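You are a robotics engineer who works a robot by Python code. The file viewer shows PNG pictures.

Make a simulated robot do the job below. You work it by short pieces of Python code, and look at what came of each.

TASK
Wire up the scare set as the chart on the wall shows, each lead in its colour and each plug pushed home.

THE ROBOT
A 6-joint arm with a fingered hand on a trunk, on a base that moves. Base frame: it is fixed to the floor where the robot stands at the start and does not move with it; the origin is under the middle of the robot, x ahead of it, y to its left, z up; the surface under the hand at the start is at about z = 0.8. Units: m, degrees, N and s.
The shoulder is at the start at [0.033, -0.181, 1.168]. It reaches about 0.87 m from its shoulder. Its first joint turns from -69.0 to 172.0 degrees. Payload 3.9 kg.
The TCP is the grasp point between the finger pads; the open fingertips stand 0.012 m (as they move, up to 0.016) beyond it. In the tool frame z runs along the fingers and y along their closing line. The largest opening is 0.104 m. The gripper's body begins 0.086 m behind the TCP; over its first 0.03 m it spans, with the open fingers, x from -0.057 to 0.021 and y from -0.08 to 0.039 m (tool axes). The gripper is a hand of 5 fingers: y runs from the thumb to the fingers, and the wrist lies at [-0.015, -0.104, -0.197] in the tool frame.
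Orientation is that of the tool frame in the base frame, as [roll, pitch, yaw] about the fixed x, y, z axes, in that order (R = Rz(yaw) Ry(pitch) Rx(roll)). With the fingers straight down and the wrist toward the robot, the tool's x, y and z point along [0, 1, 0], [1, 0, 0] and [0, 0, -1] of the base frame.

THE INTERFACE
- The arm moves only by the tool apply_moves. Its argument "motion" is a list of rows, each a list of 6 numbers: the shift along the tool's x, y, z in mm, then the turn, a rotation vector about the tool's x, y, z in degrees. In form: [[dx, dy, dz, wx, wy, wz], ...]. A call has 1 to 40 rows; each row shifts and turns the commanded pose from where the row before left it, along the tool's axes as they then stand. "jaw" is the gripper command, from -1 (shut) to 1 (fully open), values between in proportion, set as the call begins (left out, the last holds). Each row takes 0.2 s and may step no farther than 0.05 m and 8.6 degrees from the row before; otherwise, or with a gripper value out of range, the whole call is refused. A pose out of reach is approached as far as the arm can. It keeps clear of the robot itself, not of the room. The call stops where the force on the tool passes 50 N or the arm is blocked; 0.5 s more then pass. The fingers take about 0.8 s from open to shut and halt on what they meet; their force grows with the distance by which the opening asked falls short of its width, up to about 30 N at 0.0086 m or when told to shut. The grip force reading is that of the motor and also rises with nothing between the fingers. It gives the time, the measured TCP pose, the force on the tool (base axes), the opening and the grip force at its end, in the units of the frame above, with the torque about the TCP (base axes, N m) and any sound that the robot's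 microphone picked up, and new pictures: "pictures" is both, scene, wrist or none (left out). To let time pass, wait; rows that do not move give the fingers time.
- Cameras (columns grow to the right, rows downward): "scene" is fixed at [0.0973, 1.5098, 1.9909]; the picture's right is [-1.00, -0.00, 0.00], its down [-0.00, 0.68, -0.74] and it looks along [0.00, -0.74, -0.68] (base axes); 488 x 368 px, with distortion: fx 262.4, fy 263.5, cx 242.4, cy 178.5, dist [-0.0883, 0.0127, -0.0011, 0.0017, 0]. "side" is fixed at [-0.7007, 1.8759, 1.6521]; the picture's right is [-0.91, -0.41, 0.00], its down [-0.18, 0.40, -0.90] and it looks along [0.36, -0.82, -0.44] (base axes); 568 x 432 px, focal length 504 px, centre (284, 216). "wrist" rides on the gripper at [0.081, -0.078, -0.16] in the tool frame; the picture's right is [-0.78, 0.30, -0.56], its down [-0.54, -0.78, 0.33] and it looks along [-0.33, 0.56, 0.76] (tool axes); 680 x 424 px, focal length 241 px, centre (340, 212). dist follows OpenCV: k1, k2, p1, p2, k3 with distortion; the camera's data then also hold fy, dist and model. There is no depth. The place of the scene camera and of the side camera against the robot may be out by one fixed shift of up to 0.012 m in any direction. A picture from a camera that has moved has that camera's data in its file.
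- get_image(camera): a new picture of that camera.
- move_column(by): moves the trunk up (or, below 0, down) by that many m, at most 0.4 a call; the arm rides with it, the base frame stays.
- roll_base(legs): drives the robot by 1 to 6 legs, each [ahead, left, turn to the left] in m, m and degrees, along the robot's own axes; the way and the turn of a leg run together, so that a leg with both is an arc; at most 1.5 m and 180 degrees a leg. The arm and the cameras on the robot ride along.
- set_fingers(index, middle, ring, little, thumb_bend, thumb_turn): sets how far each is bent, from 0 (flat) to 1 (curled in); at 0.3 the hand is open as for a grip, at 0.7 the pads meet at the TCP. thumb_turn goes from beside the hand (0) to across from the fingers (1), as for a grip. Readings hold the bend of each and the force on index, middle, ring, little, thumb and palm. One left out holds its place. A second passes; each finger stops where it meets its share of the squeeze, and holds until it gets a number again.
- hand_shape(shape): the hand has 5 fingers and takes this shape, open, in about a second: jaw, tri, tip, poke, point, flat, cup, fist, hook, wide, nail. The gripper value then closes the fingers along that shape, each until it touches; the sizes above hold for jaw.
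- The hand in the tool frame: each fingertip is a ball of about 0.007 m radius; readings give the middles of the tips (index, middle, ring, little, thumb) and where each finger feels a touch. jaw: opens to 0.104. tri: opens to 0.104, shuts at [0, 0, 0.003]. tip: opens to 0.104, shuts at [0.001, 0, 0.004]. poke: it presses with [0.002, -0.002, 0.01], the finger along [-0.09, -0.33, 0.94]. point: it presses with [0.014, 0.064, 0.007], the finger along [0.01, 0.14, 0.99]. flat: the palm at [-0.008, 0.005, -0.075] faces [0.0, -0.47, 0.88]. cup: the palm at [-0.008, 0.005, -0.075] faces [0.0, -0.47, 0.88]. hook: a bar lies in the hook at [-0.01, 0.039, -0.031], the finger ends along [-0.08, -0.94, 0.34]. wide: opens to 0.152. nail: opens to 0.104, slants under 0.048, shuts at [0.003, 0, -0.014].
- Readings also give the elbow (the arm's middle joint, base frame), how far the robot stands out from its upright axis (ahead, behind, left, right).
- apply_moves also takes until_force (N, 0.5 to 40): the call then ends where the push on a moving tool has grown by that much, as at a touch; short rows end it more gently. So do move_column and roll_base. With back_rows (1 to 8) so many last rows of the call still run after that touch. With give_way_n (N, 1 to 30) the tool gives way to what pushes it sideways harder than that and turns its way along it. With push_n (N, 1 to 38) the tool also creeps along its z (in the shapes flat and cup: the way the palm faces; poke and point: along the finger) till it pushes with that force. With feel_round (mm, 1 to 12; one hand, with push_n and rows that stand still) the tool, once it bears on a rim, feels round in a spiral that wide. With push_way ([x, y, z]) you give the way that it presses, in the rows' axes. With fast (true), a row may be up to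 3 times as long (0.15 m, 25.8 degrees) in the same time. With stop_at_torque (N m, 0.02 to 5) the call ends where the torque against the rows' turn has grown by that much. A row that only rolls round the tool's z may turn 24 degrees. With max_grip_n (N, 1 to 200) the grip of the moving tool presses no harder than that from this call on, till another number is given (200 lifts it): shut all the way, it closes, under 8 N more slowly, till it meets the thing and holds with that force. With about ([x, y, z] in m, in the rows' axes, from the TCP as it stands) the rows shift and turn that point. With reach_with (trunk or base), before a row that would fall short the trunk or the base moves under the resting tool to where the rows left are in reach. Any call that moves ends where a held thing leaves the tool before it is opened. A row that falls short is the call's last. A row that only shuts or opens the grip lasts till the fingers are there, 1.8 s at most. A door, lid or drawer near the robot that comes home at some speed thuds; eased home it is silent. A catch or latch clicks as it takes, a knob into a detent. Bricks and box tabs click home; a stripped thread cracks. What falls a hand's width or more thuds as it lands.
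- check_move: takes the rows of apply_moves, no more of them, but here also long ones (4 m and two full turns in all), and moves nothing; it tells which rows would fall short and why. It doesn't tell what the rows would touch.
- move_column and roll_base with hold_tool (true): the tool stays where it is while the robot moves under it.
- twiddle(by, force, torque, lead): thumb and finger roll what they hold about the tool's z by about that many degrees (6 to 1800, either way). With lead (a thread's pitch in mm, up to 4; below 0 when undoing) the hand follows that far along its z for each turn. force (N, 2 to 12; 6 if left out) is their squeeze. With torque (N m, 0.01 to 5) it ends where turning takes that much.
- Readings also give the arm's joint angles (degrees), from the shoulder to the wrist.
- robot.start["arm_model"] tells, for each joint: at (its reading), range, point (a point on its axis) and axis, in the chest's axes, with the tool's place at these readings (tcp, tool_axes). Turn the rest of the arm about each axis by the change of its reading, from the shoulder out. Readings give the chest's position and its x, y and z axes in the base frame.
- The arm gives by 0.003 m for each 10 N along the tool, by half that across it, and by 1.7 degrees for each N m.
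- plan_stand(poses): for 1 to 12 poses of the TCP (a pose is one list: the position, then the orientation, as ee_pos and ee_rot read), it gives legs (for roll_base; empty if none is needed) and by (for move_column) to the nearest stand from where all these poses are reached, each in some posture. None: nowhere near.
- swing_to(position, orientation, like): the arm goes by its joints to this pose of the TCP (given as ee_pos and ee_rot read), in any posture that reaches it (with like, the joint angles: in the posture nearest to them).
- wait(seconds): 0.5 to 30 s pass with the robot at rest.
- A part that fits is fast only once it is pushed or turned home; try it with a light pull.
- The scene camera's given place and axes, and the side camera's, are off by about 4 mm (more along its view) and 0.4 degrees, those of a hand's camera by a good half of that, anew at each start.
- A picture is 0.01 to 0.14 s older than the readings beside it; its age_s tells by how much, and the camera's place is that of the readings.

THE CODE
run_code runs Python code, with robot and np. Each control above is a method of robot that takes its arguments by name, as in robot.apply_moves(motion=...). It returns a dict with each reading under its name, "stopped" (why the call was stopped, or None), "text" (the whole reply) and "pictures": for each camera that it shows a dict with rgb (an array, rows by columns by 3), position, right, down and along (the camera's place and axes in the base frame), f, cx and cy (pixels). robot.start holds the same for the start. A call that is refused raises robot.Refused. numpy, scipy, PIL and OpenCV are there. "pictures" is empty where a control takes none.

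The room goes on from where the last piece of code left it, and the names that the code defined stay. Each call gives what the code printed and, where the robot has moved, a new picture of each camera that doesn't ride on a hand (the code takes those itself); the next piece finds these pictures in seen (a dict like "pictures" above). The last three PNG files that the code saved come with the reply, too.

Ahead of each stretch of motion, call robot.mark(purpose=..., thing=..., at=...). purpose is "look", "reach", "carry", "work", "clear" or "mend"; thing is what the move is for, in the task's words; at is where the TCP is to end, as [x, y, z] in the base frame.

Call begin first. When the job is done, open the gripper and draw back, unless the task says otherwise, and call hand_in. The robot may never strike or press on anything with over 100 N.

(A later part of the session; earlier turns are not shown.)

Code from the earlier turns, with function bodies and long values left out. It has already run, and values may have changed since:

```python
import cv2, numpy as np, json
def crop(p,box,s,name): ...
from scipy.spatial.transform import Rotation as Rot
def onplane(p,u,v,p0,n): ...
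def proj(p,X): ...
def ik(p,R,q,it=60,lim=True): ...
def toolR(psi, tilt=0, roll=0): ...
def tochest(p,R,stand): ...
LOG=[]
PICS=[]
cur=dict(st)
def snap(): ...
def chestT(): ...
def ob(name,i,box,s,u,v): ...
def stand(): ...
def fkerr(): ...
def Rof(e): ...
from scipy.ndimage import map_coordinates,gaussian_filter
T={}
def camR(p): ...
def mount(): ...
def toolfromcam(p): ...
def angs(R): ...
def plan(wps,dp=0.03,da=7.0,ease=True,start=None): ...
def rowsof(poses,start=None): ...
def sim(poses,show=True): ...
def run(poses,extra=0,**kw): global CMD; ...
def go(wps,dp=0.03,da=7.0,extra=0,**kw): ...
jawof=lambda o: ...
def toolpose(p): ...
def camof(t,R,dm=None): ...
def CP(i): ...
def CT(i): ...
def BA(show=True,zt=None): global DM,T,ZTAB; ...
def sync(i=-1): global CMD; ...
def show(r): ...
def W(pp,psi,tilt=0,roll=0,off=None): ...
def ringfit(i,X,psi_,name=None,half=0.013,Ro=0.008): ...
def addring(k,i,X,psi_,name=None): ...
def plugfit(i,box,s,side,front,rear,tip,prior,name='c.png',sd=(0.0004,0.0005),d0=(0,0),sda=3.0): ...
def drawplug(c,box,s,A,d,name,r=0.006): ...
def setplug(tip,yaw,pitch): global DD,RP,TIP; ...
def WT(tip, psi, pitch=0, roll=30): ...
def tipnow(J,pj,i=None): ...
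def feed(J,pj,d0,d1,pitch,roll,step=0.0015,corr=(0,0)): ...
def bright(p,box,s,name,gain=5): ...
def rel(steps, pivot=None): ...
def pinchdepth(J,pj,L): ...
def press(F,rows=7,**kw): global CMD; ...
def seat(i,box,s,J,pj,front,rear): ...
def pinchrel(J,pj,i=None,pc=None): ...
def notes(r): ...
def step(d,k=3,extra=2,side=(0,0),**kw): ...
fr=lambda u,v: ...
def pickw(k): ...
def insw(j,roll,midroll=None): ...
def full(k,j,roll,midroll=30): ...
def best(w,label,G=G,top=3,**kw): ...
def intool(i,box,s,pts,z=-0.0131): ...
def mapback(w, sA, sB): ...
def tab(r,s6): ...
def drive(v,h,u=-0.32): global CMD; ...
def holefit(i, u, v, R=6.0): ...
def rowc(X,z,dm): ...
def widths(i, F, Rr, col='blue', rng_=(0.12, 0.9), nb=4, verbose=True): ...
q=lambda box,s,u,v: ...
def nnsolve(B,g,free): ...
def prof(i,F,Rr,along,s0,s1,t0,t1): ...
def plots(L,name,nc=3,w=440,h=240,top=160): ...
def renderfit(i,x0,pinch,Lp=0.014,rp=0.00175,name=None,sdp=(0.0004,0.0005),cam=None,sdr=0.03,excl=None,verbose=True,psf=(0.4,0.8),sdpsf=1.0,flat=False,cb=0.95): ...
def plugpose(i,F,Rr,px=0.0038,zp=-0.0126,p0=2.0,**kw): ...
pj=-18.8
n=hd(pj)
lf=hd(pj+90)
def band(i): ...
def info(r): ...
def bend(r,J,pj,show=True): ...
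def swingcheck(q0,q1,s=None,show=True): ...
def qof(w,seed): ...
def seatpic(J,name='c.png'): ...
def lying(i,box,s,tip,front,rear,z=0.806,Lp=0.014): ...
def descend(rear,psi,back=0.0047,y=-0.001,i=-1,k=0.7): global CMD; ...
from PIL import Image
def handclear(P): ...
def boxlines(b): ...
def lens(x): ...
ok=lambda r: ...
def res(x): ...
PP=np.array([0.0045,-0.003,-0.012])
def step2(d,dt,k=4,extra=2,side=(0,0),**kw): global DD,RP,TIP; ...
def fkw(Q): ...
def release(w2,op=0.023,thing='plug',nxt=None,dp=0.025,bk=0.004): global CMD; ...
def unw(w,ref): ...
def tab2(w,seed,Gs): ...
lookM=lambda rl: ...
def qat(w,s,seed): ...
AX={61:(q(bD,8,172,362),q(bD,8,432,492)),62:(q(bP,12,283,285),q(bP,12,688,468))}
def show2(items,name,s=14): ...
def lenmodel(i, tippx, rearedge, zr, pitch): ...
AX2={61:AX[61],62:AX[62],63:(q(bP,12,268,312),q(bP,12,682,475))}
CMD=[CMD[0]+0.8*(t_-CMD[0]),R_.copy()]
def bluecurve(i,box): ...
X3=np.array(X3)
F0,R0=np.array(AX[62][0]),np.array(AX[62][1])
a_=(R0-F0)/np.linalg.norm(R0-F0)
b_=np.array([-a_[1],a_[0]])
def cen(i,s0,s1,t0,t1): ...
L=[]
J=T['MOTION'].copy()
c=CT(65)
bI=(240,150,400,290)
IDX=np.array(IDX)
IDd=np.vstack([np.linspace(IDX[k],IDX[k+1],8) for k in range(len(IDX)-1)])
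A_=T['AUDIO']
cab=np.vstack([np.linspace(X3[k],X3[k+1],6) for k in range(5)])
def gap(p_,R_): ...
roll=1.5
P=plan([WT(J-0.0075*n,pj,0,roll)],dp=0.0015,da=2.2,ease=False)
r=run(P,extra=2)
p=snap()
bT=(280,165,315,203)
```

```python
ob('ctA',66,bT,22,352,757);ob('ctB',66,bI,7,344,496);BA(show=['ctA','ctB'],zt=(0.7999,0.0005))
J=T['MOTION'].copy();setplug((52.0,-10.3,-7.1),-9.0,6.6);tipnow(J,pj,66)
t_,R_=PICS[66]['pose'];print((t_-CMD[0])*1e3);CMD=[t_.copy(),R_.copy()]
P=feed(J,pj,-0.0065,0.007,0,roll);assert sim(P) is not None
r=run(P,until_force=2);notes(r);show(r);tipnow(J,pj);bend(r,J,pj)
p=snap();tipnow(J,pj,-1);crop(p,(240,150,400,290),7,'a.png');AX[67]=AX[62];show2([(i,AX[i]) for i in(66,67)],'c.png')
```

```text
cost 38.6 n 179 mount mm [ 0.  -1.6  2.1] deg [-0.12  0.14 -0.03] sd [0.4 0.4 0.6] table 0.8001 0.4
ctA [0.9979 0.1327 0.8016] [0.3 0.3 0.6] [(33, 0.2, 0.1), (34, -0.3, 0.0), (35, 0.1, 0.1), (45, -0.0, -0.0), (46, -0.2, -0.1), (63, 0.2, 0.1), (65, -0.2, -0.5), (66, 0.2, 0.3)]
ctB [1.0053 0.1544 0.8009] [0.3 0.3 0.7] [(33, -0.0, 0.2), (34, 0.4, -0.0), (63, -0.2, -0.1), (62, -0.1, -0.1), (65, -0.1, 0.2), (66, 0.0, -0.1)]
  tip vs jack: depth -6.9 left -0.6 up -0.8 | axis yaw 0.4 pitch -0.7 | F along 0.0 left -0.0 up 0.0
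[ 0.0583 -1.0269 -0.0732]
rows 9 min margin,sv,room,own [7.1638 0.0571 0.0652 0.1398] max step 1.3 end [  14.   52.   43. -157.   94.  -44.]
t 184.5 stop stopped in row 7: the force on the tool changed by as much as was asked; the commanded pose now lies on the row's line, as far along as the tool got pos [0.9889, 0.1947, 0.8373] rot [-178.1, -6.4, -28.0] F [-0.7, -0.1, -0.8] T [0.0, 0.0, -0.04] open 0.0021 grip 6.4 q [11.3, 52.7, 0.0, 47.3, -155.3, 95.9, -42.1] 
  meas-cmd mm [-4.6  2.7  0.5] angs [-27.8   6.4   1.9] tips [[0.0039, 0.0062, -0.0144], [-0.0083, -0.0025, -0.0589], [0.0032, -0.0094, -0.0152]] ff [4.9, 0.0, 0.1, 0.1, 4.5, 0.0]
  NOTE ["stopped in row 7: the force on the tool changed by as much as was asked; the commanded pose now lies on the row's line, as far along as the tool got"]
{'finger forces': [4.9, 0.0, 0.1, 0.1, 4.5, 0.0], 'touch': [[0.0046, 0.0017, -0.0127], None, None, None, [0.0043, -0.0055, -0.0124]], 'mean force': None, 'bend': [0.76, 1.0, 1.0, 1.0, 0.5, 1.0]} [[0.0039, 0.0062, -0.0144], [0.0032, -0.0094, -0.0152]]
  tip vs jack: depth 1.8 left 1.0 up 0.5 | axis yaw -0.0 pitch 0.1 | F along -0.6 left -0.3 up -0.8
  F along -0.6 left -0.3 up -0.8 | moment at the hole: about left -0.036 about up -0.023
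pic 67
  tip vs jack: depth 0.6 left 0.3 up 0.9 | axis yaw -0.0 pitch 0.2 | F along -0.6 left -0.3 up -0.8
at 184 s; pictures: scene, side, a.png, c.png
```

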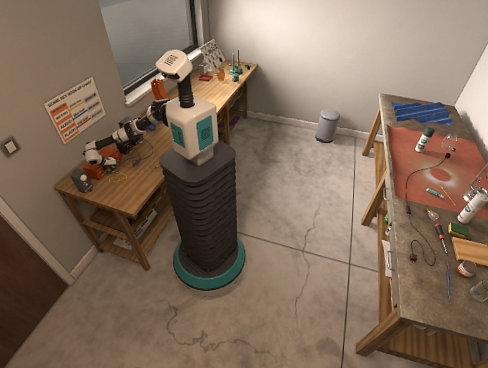

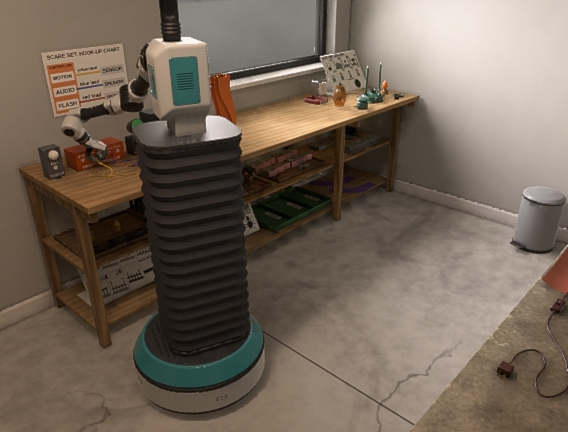

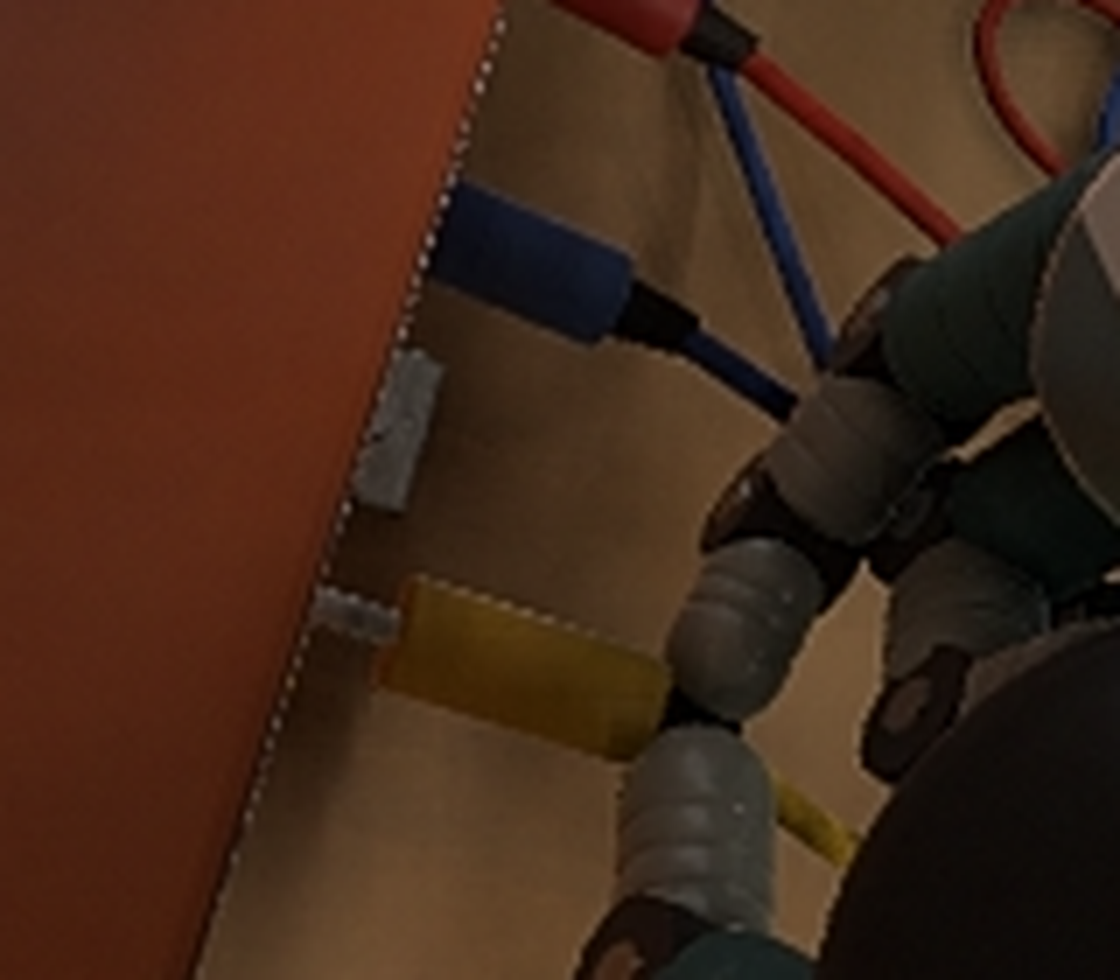

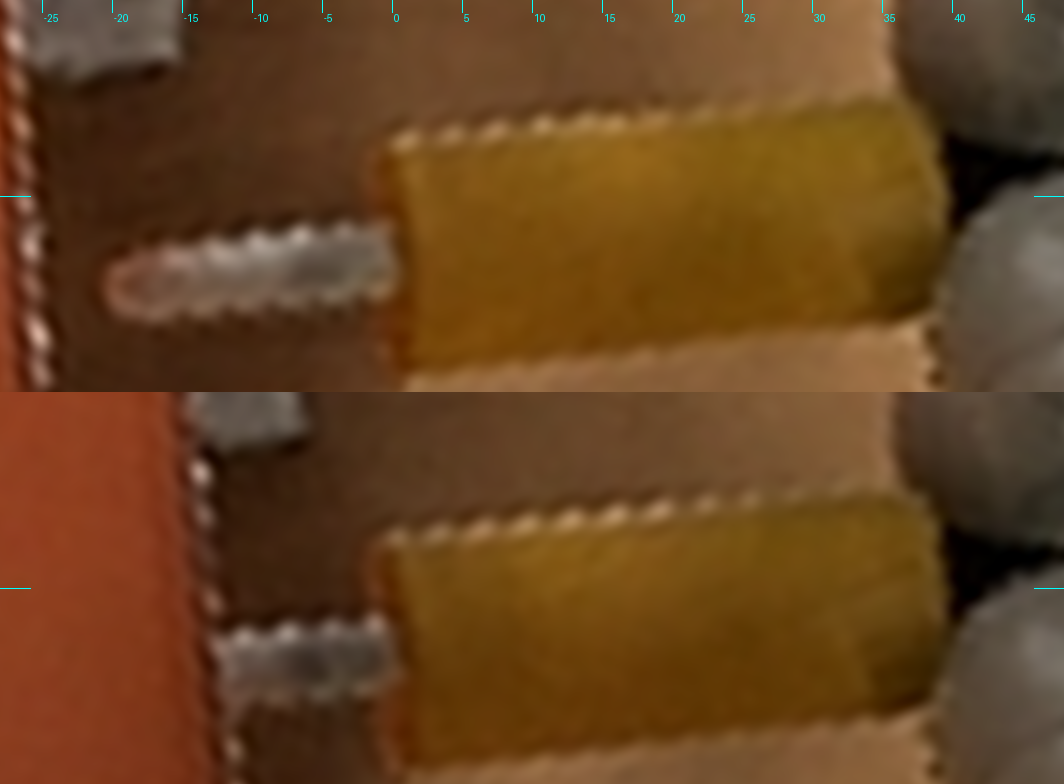

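```python
t_,R_=toolpose(PICS[67]);CMD=[t_.copy(),R_.copy()]
r=step(0.0025,k=2,extra=3,side=(-0.2,-0.3));show(r);tipnow(J,pj);bend(r,J,pj)
p=snap();tipnow(J,pj,-1);crop(p,(240,150,400,290),7,'a.png');AX[68]=AX[62];show2([(i,AX[i]) for i in(67,68)],'c.png')
```

```text
t 185.5 stop None pos [0.9895, 0.1941, 0.8362] rot [-178.1, -6.4, -28.0] F [-4.5, 0.8, 0.4] T [0.01, -0.07, 0.01] open 0.0021 grip 6.8 q [11.9, 52.6, 0.0, 46.3, -155.7, 95.5, -42.6] 
  meas-cmd mm [-0.4  0.7 -1.1] angs [-27.8   6.4   1.9] tips [[0.0039, 0.0062, -0.0144], [-0.0083, -0.0025, -0.0589], [0.0017, -0.0099, -0.0144]] ff [5.1, 0.0, 0.1, 0.1, 4.9, 0.1]
  touch [[0.0035, 0.0027, -0.013], None, None, None, [0.0036, -0.0051, -0.0135]]
{'finger forces': [5.1, 0.0, 0.1, 0.1, 4.9, 0.1], 'touch': [[0.0035, 0.0027, -0.013], None, None, None, [0.0036, -0.0051, -0.0135]], 'mean force': [-2.67, 1.24, 0.04], 'bend': [0.76, 1.0, 1.0, 1.0, 0.5, 1.0]} [[0.0039, 0.0062, -0.0144], [0.0017, -0.0099, -0.0144]]
  tip vs jack: depth 2.6 left 0.7 up -0.6 | axis yaw -0.0 pitch 0.1 | F along -2.9 left 0.3 up 0.0
  F along -4.5 left -0.7 up 0.4 | moment at the hole: about left 0.021 about up 0.042
pic 68
  tip vs jack: depth 2.5 left -0.5 up -0.4 | axis yaw -0.1 pitch 0.2 | F along -2.9 left 0.3 up 0.0
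at 186 s; pictures: scene, side, a.png, c.png
```

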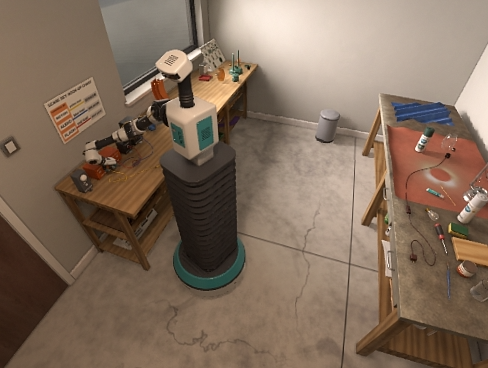

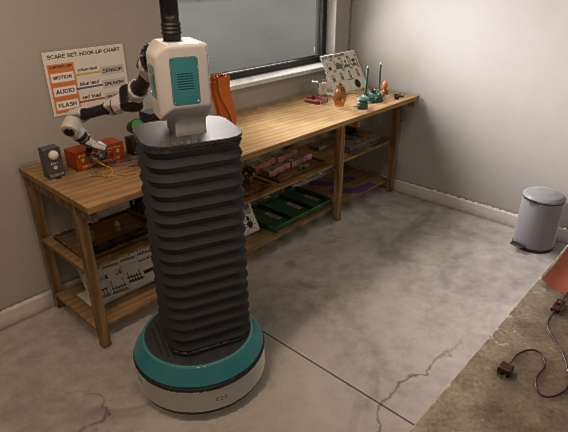

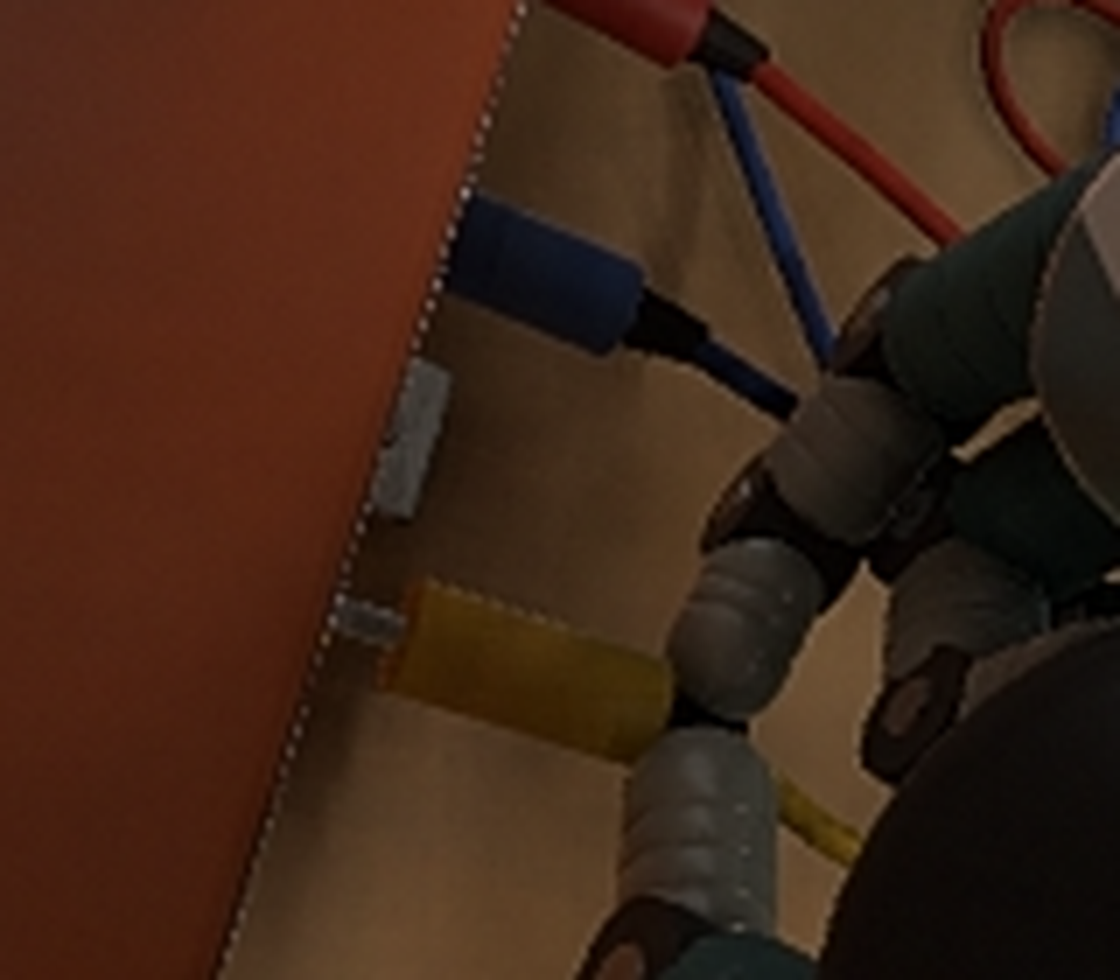

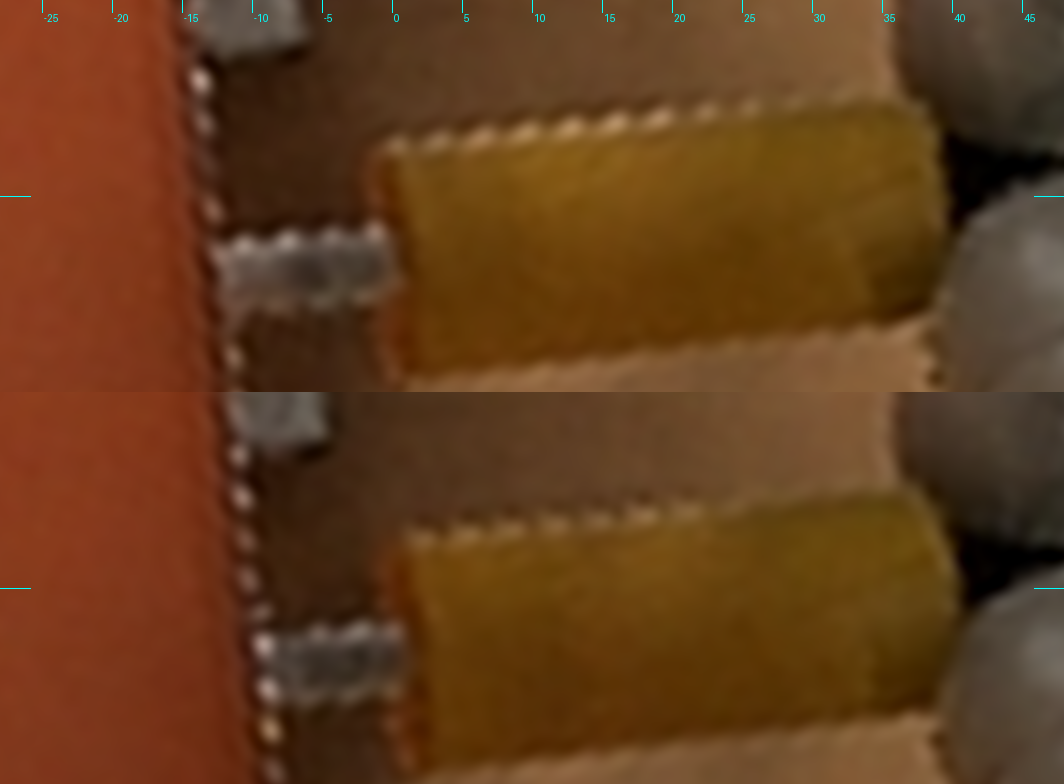

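```python
ob('ctA',67,bI,7,446,368);ob('ctB',67,bI,7,403,515);ob('ctA',68,bI,7,454,374);ob('ctB',68,bI,7,412,522)
BA(show=['ctA','ctB'],zt=(0.7999,0.0005))
for i in(67,68):tipnow(J,pj,i)
for i in range(44,52):
    l=LOG[i];R_=Rof(l['ee_rot']);e=np.array(l['ee_pos'])+R_@np.array([0.0507,-0.0068,-0.0078])-T['AUDIO'];F=np.array(l.get('mean force') or l['contact_force']);print(i,l['time_s'],'depth %.1f left %.1f up %.1f F %.1f'%(e@n*1e3,e@lf*1e3,e[2]*1e3,F@n),l['stopped'])
for i in range(20,36):
    l=LOG[i];F=np.array(l.get('mean force') or l['contact_force']);print(i,l['time_s'],'%.1f F %.1f'%((np.array(l['ee_pos'])-T['spk'])@n*1e3+51.5,F@n),(l['stopped'] or '')[:20])
crop(PICS[62],(140,160,175,195),24,'a.png')
```

```text
cost 39.5 n 187 mount mm [ 0.  -1.6  2.1] deg [-0.12  0.14 -0.03] sd [0.4 0.4 0.6] table 0.8001 0.4
ctA [0.9979 0.1327 0.8016] [0.3 0.3 0.6] [(33, 0.2, 0.1), (34, -0.3, -0.0), (35, 0.1, 0.1), (45, -0.0, -0.1), (46, -0.2, -0.1), (63, 0.1, 0.0), (65, -0.2, -0.5), (66, 0.2, 0.3), (67, -0.0, 0.1), (68, 0.2, 0.0)]
ctB [1.0052 0.1544 0.8009] [0.3 0.3 0.6] [(33, -0.0, 0.2), (34, 0.4, 0.0), (63, -0.2, -0.1), (62, -0.1, -0.1), (65, -0.0, 0.2), (66, 0.1, -0.1), (67, -0.1, -0.1), (68, -0.0, -0.1)]
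  tip vs jack: depth 0.8 left 0.4 up 0.8 | axis yaw -0.0 pitch 0.2 | F along -2.9 left 0.3 up 0.0
  tip vs jack: depth 2.2 left -0.6 up -0.3 | axis yaw -0.1 pitch 0.2 | F along -2.9 left 0.3 up 0.0
44 88.0 depth -110.3 left 7.1 up 45.5 F -0.3 None
45 90.5 depth -35.2 left 1.7 up -0.3 F 0.1 None
46 94.3 depth 4.0 left 2.1 up 0.2 F -1.3 stopped in row 15: the force on the tool changed by as much as was asked; the commanded pose now lies on the row's line, as far along as the tool got
47 95.6 depth 11.9 left -0.3 up 0.2 F -6.0 None
48 96.9 depth 13.3 left 0.1 up -1.6 F -14.8 None
49 97.8 depth 15.1 left -1.3 up -2.0 F -19.6 None
50 98.7 depth 17.1 left -0.4 up 1.1 F -16.4 None
51 100.4 depth 15.1 left 0.6 up 1.8 F 1.6 None
20 39.8 -58.5 F 0.3 
21 42.4 7.9 F 0.1 
22 44.8 19.0 F -0.8 stopped in row 10: t
23 46.4 22.7 F -4.5 
24 47.2 22.8 F -4.4 
25 49.1 27.0 F -5.2 stopped in row 6: th
26 50.7 29.4 F -10.6 
27 52.1 30.8 F -15.1 
28 53.7 28.9 F 1.3 
29 56.8 -53.9 F -0.1 
30 59.1 10.4 F 0.2 
31 60.9 10.8 F -0.5 
32 62.0 12.2 F -9.0 
33 63.1 16.6 F -11.5 
34 64.2 16.1 F 0.7 
35 64.9 12.8 F 4.1
at 186 s; pictures: a.png
```

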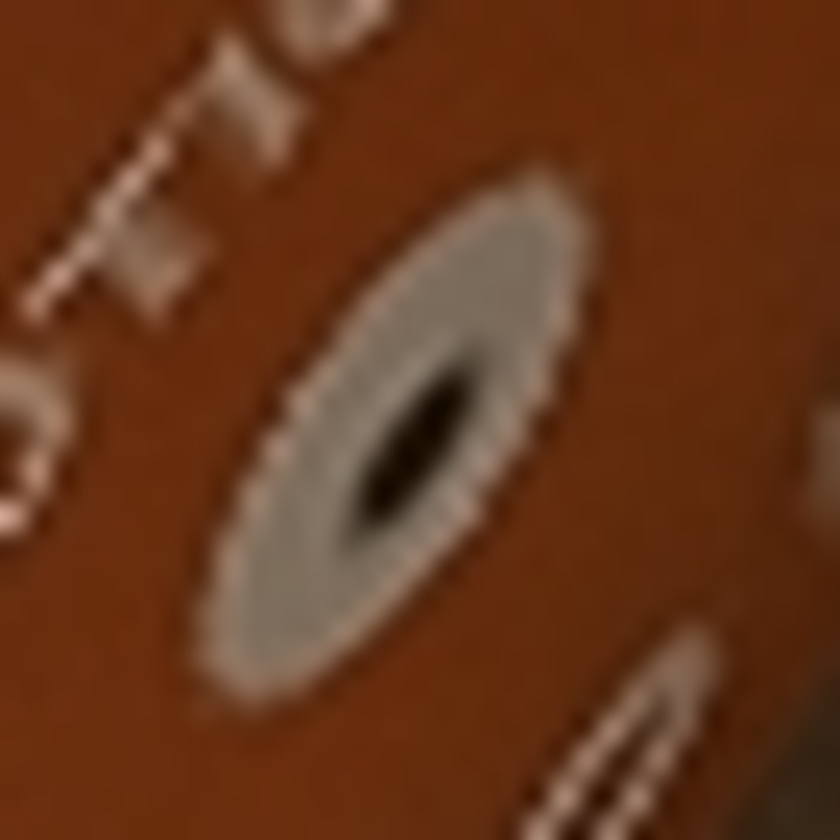

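```python
AX2[64]=AX2[65];AX2[66]=(F0+4.2*b_-0.3*a_,R0+1.4*b_)
for i in(64,65,66):
    for p0_ in(5,9,13,17):
        A,d,x=plugpose(i,tuple(AX2[i][0]),tuple(AX2[i][1]),p0=p0_,zp=-0.0127,sdr=0.15,psf=(0.42,0.6),sdpsf=0.3)
def show3(items,name,s=30,s0=-8,s1=8):
    ims=[]
    for i,(F,Rr) in items:
        im=PICS[i]['rgb'].astype(float);F=np.array(F);a=np.array(Rr)-F;a/=np.linalg.norm(a);b=np.array([-a[1],a[0]])
        ss=np.arange(s0,s1,1/s);tt=np.arange(-12,12,1/s);X=F+ss[None,:,None]*a+tt[:,None,None]*b
        I=np.stack([map_coordinates(im[...,k],[X[...,1]-.5,X[...,0]-.5],order=3) for k in range(3)],-1);ims.append(np.clip(I*200/np.percentile(I,95),0,255))
    Image.fromarray(np.hstack(ims).astype(np.uint8)).save(name)
AX2[67]=AX2[66];AX2[68]=AX2[66]
show3([(i,AX2[i]) for i in(61,62,63)],'a.png',s=28);show3([(i,AX2[i]) for i in(65,66,67)],'b.png',s=28)
```

```text
64 front x 37.8 yaw -9.1 pitch 7.8 pinch -2.1 -13.6 r 5.84 psf 0.42 0.65 L 13.9 | sd pitch 0.3 tip [51.5 -9.8 -7. ] rms 1.4
64 front x 37.3 yaw -8.1 pitch 10.5 pinch -2.2 -13.7 r 5.86 psf 0.42 0.65 L 13.9 | sd pitch 0.3 tip [50.9 -8.9 -5. ] rms 1.4
64 front x 36.6 yaw -6.2 pitch 15.3 pinch -2.7 -15.0 r 5.89 psf 0.43 0.66 L 14.0 | sd pitch 0.3 tip [50.1 -7.7 -2.3] rms 1.4
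64 front x 36.4 yaw -5.2 pitch 17.4 pinch -2.9 -15.6 r 5.89 psf 0.44 0.65 L 14.0 | sd pitch 0.2 tip [49.7 -7.1 -1.2] rms 1.4
65 front x 37.7 yaw -9.1 pitch 8.2 pinch -2.1 -13.3 r 5.82 psf 0.43 0.65 L 14.0 | sd pitch 0.4 tip [51.4 -9.7 -6.5] rms 1.5
65 front x 37.1 yaw -7.7 pitch 11.6 pinch -2.3 -13.9 r 5.86 psf 0.43 0.65 L 14.0 | sd pitch 0.4 tip [50.7 -8.7 -4.2] rms 1.5
65 front x 36.3 yaw -5.4 pitch 17.5 pinch -2.7 -15.0 r 5.90 psf 0.43 0.67 L 14.0 | sd pitch 0.2 tip [49.6 -7.  -0.5] rms 1.5
65 front x 36.4 yaw -5.3 pitch 17.5 pinch -3.0 -15.6 r 5.88 psf 0.43 0.67 L 14.0 | sd pitch 0.2 tip [49.7 -7.2 -1.1] rms 1.5
66 front x 37.6 yaw -9.7 pitch 8.8 pinch -2.1 -13.5 r 5.82 psf 0.41 0.68 L 14.0 | sd pitch 0.4 tip [ 51.2 -10.2  -6.1] rms 1.5
66 front x 37.3 yaw -9.0 pitch 10.4 pinch -2.1 -13.5 r 5.83 psf 0.41 0.68 L 14.0 | sd pitch 0.4 tip [50.9 -9.6 -4.9] rms 1.5
66 front x 36.6 yaw -7.0 pitch 14.9 pinch -2.4 -14.2 r 5.86 psf 0.43 0.68 L 14.0 | sd pitch 0.4 tip [50.  -8.1 -1.9] rms 1.6
66 front x 36.3 yaw -5.6 pitch 18.0 pinch -2.9 -15.4 r 5.85 psf 0.43 0.69 L 14.0 | sd pitch 0.2 tip [49.6 -7.4 -0.5] rms 1.6
at 186 s; pictures: a.png, b.png
```

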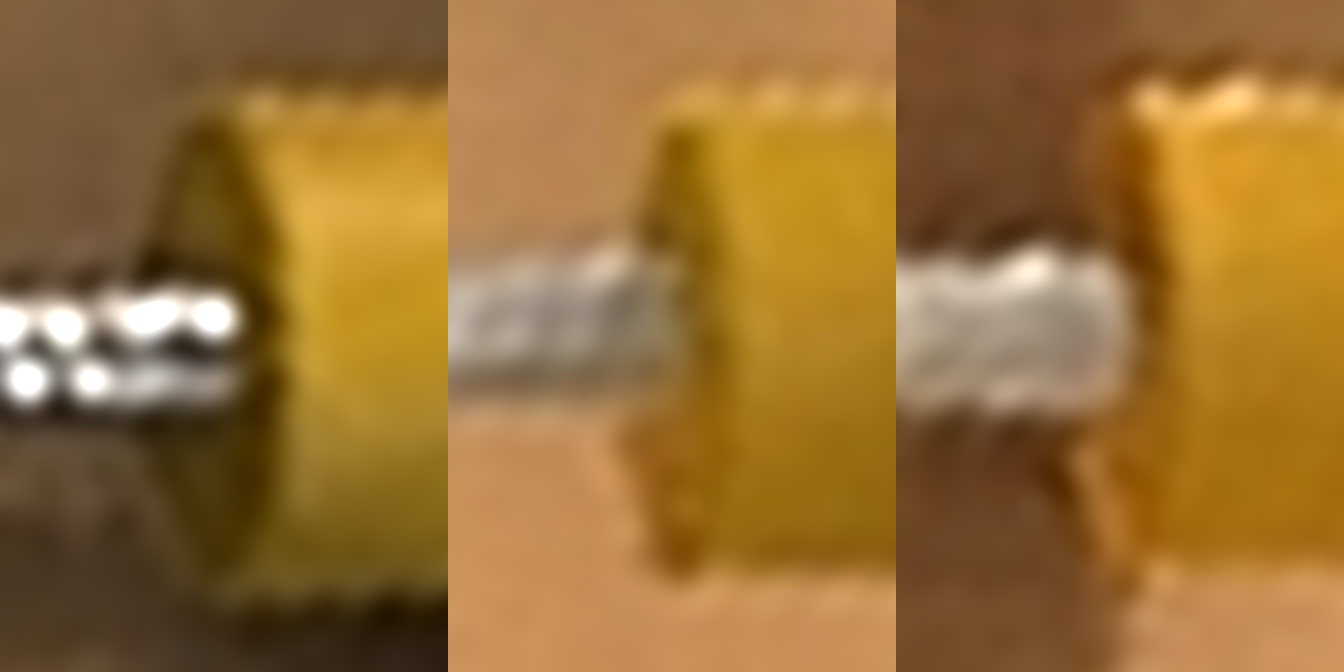

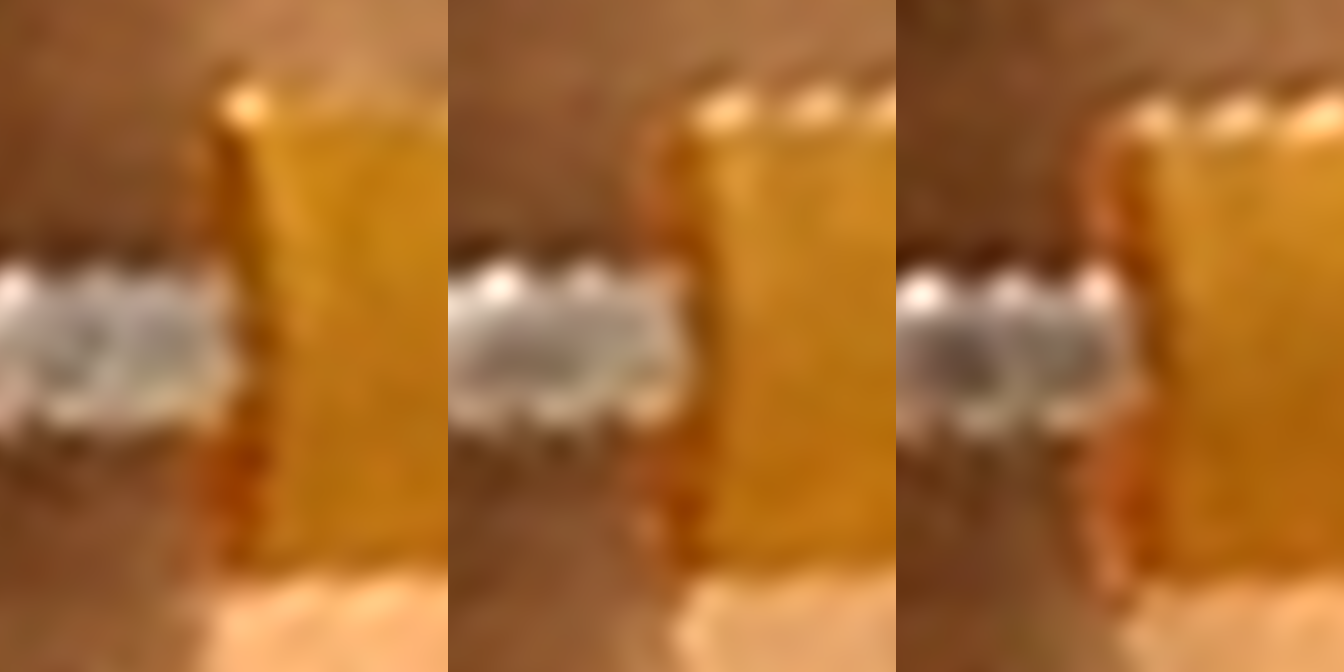

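```python
setplug((50.9,-9.3,-5.0),-8.2,9.3);sync(68);CMD[0]=CMD[0]+0.0012*n
w=WT(J-0.0045*n,pj,0,roll)
robot.mark(purpose='mend',thing='yellow plug into MOTION',at=w[0].tolist())
P=[(CMD[0]-0.0035*n,CMD[1])];P+=plan([w],dp=0.002,da=2,ease=False,start=P[0]);assert sim(P) is not None
r=run(P,extra=2);notes(r);show(r);tipnow(J,pj)
p=snap();tipnow(J,pj,-1);crop(p,bI,7,'a.png');AX[69]=AX[62];show2([(i,AX[i]) for i in(66,69)],'c.png')
print([round(cen(69,s0,s0+4,-5,11),2) for s0 in(-12,-7)],[(proj(CP(69),T[k])-bI[:2])*7 for k in('ctA','ctB')]);AX2[69]=AX2[66];show3([(i,AX2[i]) for i in(66,68,69)],'b.png',s=28)
```

```text
rows 3 min margin,sv,room,own [8.5625 0.0607 0.0694 0.1402] max step 2.5 end [   8.   53.   51. -155.   95.  -39.]
t 186.6 stop None pos [0.9847, 0.1957, 0.838] rot [-177.8, -8.9, -27.1] F [0.9, 0.2, -0.1] T [-0.03, -0.02, 0.0] open 0.0021 grip 7.0 q [7.7, 53.2, 0.0, 52.2, -154.2, 95.7, -38.9] 
  meas-cmd mm [0.6 0.4 1.3] angs [-26.8   8.9   2.2] tips [[0.0039, 0.0062, -0.0144], [-0.0083, -0.0025, -0.0589], [0.0017, -0.0099, -0.0144]] ff [4.8, 0.0, 0.1, 0.1, 4.5, 0.1]
{'finger forces': [4.8, 0.0, 0.1, 0.1, 4.5, 0.1], 'touch': [[0.0046, 0.002, -0.013], None, None, None, [0.0039, -0.006, -0.013]], 'mean force': [-0.09, 0.2, -0.4], 'bend': [0.76, 1.0, 1.0, 1.0, 0.5, 1.0]} [[0.0039, 0.0062, -0.0144], [0.0017, -0.0099, -0.0144]]
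  tip vs jack: depth -4.1 left 0.7 up 1.2 | axis yaw 0.1 pitch -0.1 | F along -0.1 left 0.2 up -0.4
pic 69
  tip vs jack: depth -5.5 left 0.2 up 0.7 | axis yaw 0.2 pitch -0.2 | F along -0.1 left 0.2 up -0.4
[np.float64(6.9), np.float64(6.2)] [array([427.5803, 364.1473]), array([380.2259, 508.8814])]
at 187 s; pictures: scene, side, a.png, c.png, b.png
```

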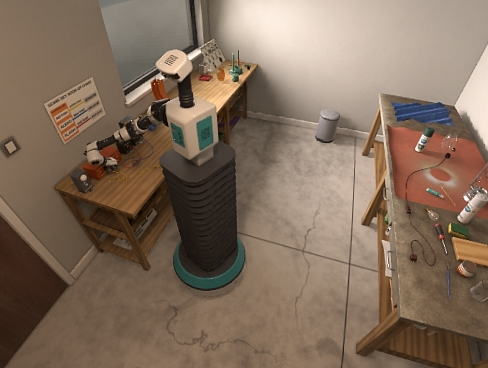

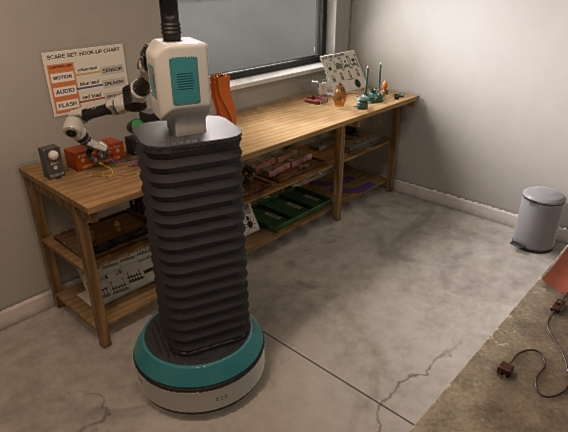

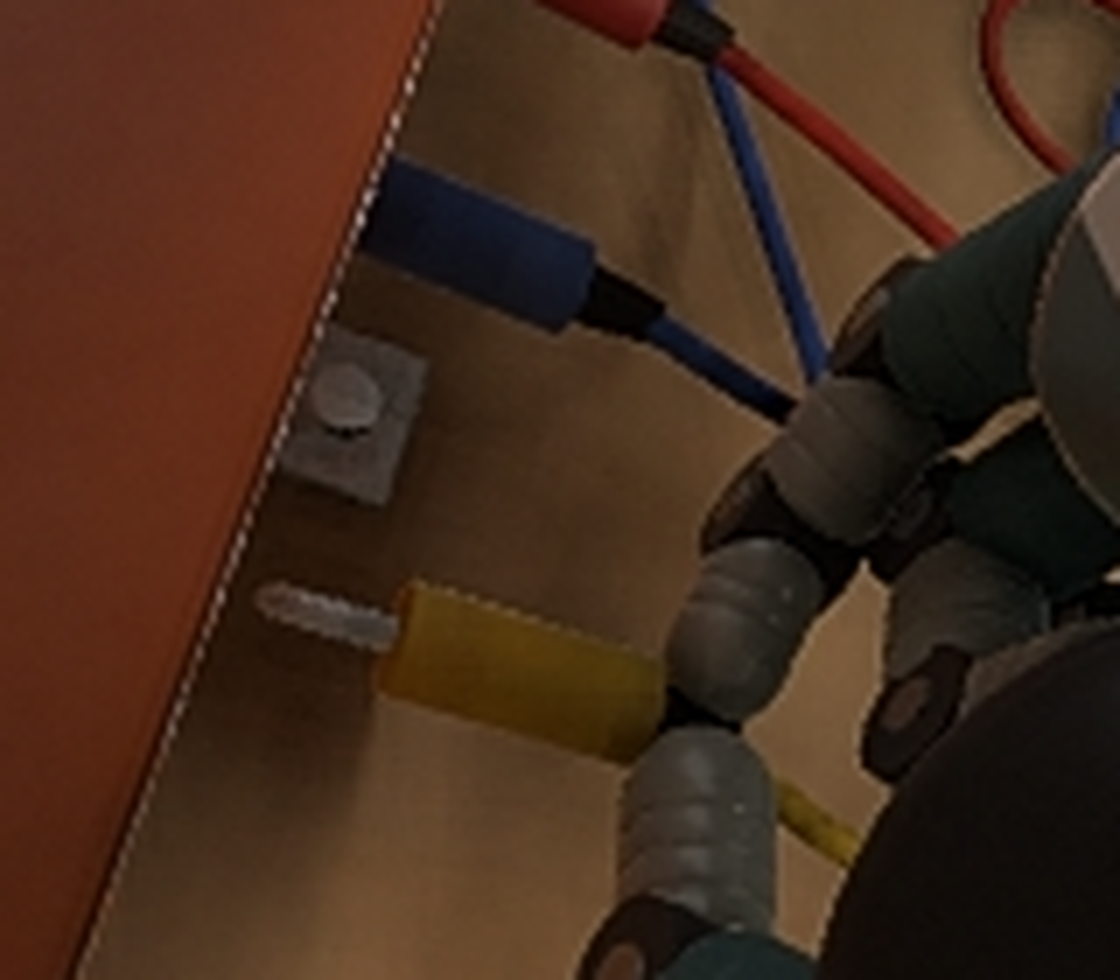

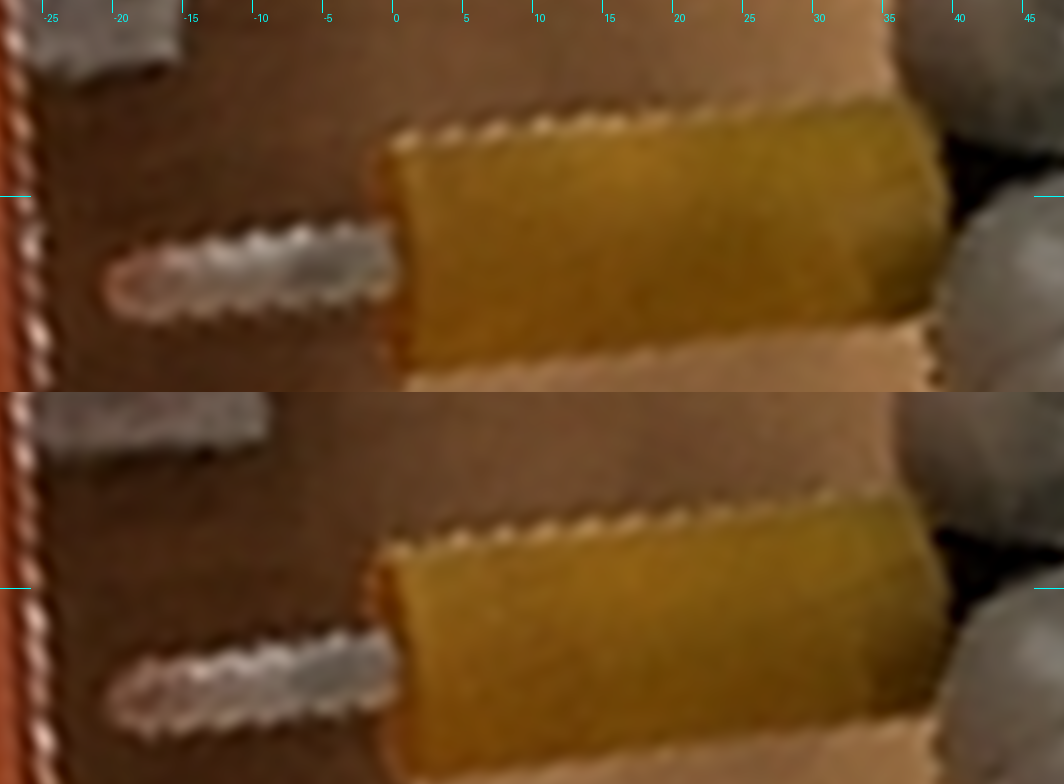

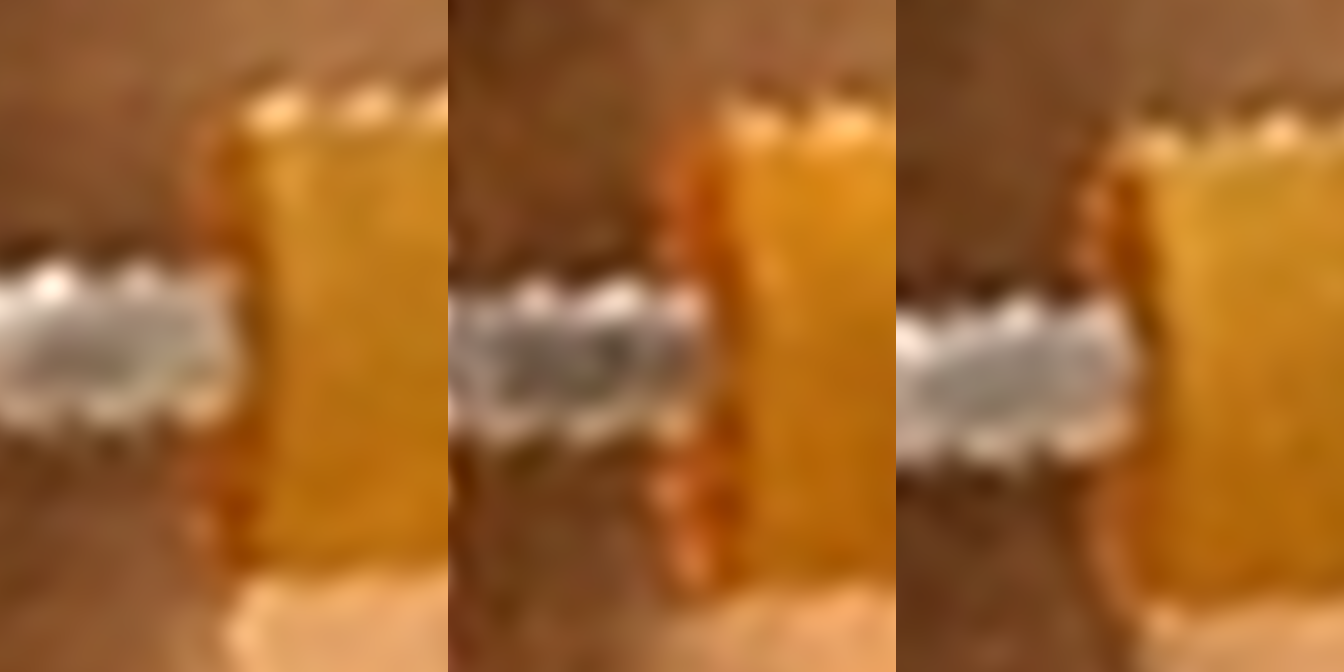

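```python
ob('ctA',69,bI,7,432,360);ob('ctB',69,bI,7,386,508);BA(show=[],zt=(0.7999,0.0005))
J=T['MOTION'].copy();setplug((51.3,-10.7,-5.0),-9.8,9.3);tipnow(J,pj,69)
t_,R_=PICS[69]['pose'];print((t_-CMD[0])*1e3);CMD=[t_.copy(),R_.copy()]
robot.mark(purpose='work',thing='yellow plug into MOTION',at=WT(J+0.014*n,pj,0,roll)[0].tolist())
P=feed(J,pj,-0.0065,0.007,0,roll);assert sim(P) is not None
r=run(P,until_force=2);notes(r);show(r);tipnow(J,pj);bend(r,J,pj)
p=snap();tipnow(J,pj,-1);crop(p,bI,7,'a.png');AX[70]=AX[62];show2([(i,AX[i]) for i in(69,70)],'c.png')
```

```text
tip vs jack: depth -4.6 left 1.8 up 0.6 | axis yaw 1.8 pitch -0.1 | F along -0.1 left 0.2 up -0.4
[-0.5687  0.5149  0.6185]
rows 9 min margin,sv,room,own [7.1422 0.0606 0.067  0.1399] max step 2.1 end [  12.   52.   46. -157.   94.  -41.]
t 188.7 stop stopped in row 8: the force on the tool changed by as much as was asked; the commanded pose now lies on the row's line, as far along as the tool got pos [0.9892, 0.1943, 0.8356] rot [-178.2, -8.8, -28.8] F [0.1, 0.0, -0.7] T [-0.02, 0.02, -0.01] open 0.0021 grip 6.1 q [10.6, 52.5, 0.0, 48.5, -156.3, 95.6, -39.4] 
  meas-cmd mm [-5.2  2.4 -1.1] angs [-28.5   8.8   1.8] tips [[0.0039, 0.0062, -0.0144], [-0.0083, -0.0025, -0.0589], [0.0017, -0.0099, -0.0144]] ff [5.0, 0.1, 0.1, 0.0, 4.5, 0.1]
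  NOTE ["stopped in row 8: the force on the tool changed by as much as was asked; the commanded pose now lies on the row's line, as far along as the tool got"]
{'finger forces': [5.0, 0.1, 0.1, 0.0, 4.5, 0.1], 'touch': [[0.0041, 0.0017, -0.0122], None, None, None, [0.0036, -0.0048, -0.0134]], 'mean force': None, 'bend': [0.76, 1.0, 1.0, 1.0, 0.5, 1.0]} [[0.0039, 0.0062, -0.0144], [0.0017, -0.0099, -0.0144]]
  tip vs jack: depth 1.4 left 0.7 up -1.2 | axis yaw -0.0 pitch -0.2 | F along 0.1 left 0.0 up -0.7
  F along 0.1 left 0.0 up -0.7 | moment at the hole: about left -0.027 about up -0.012
pic 70
  tip vs jack: depth 0.9 left 0.2 up -0.4 | axis yaw -0.0 pitch -0.1 | F along 0.1 left 0.0 up -0.7
at 189 s; pictures: scene, side, a.png, c.png
```

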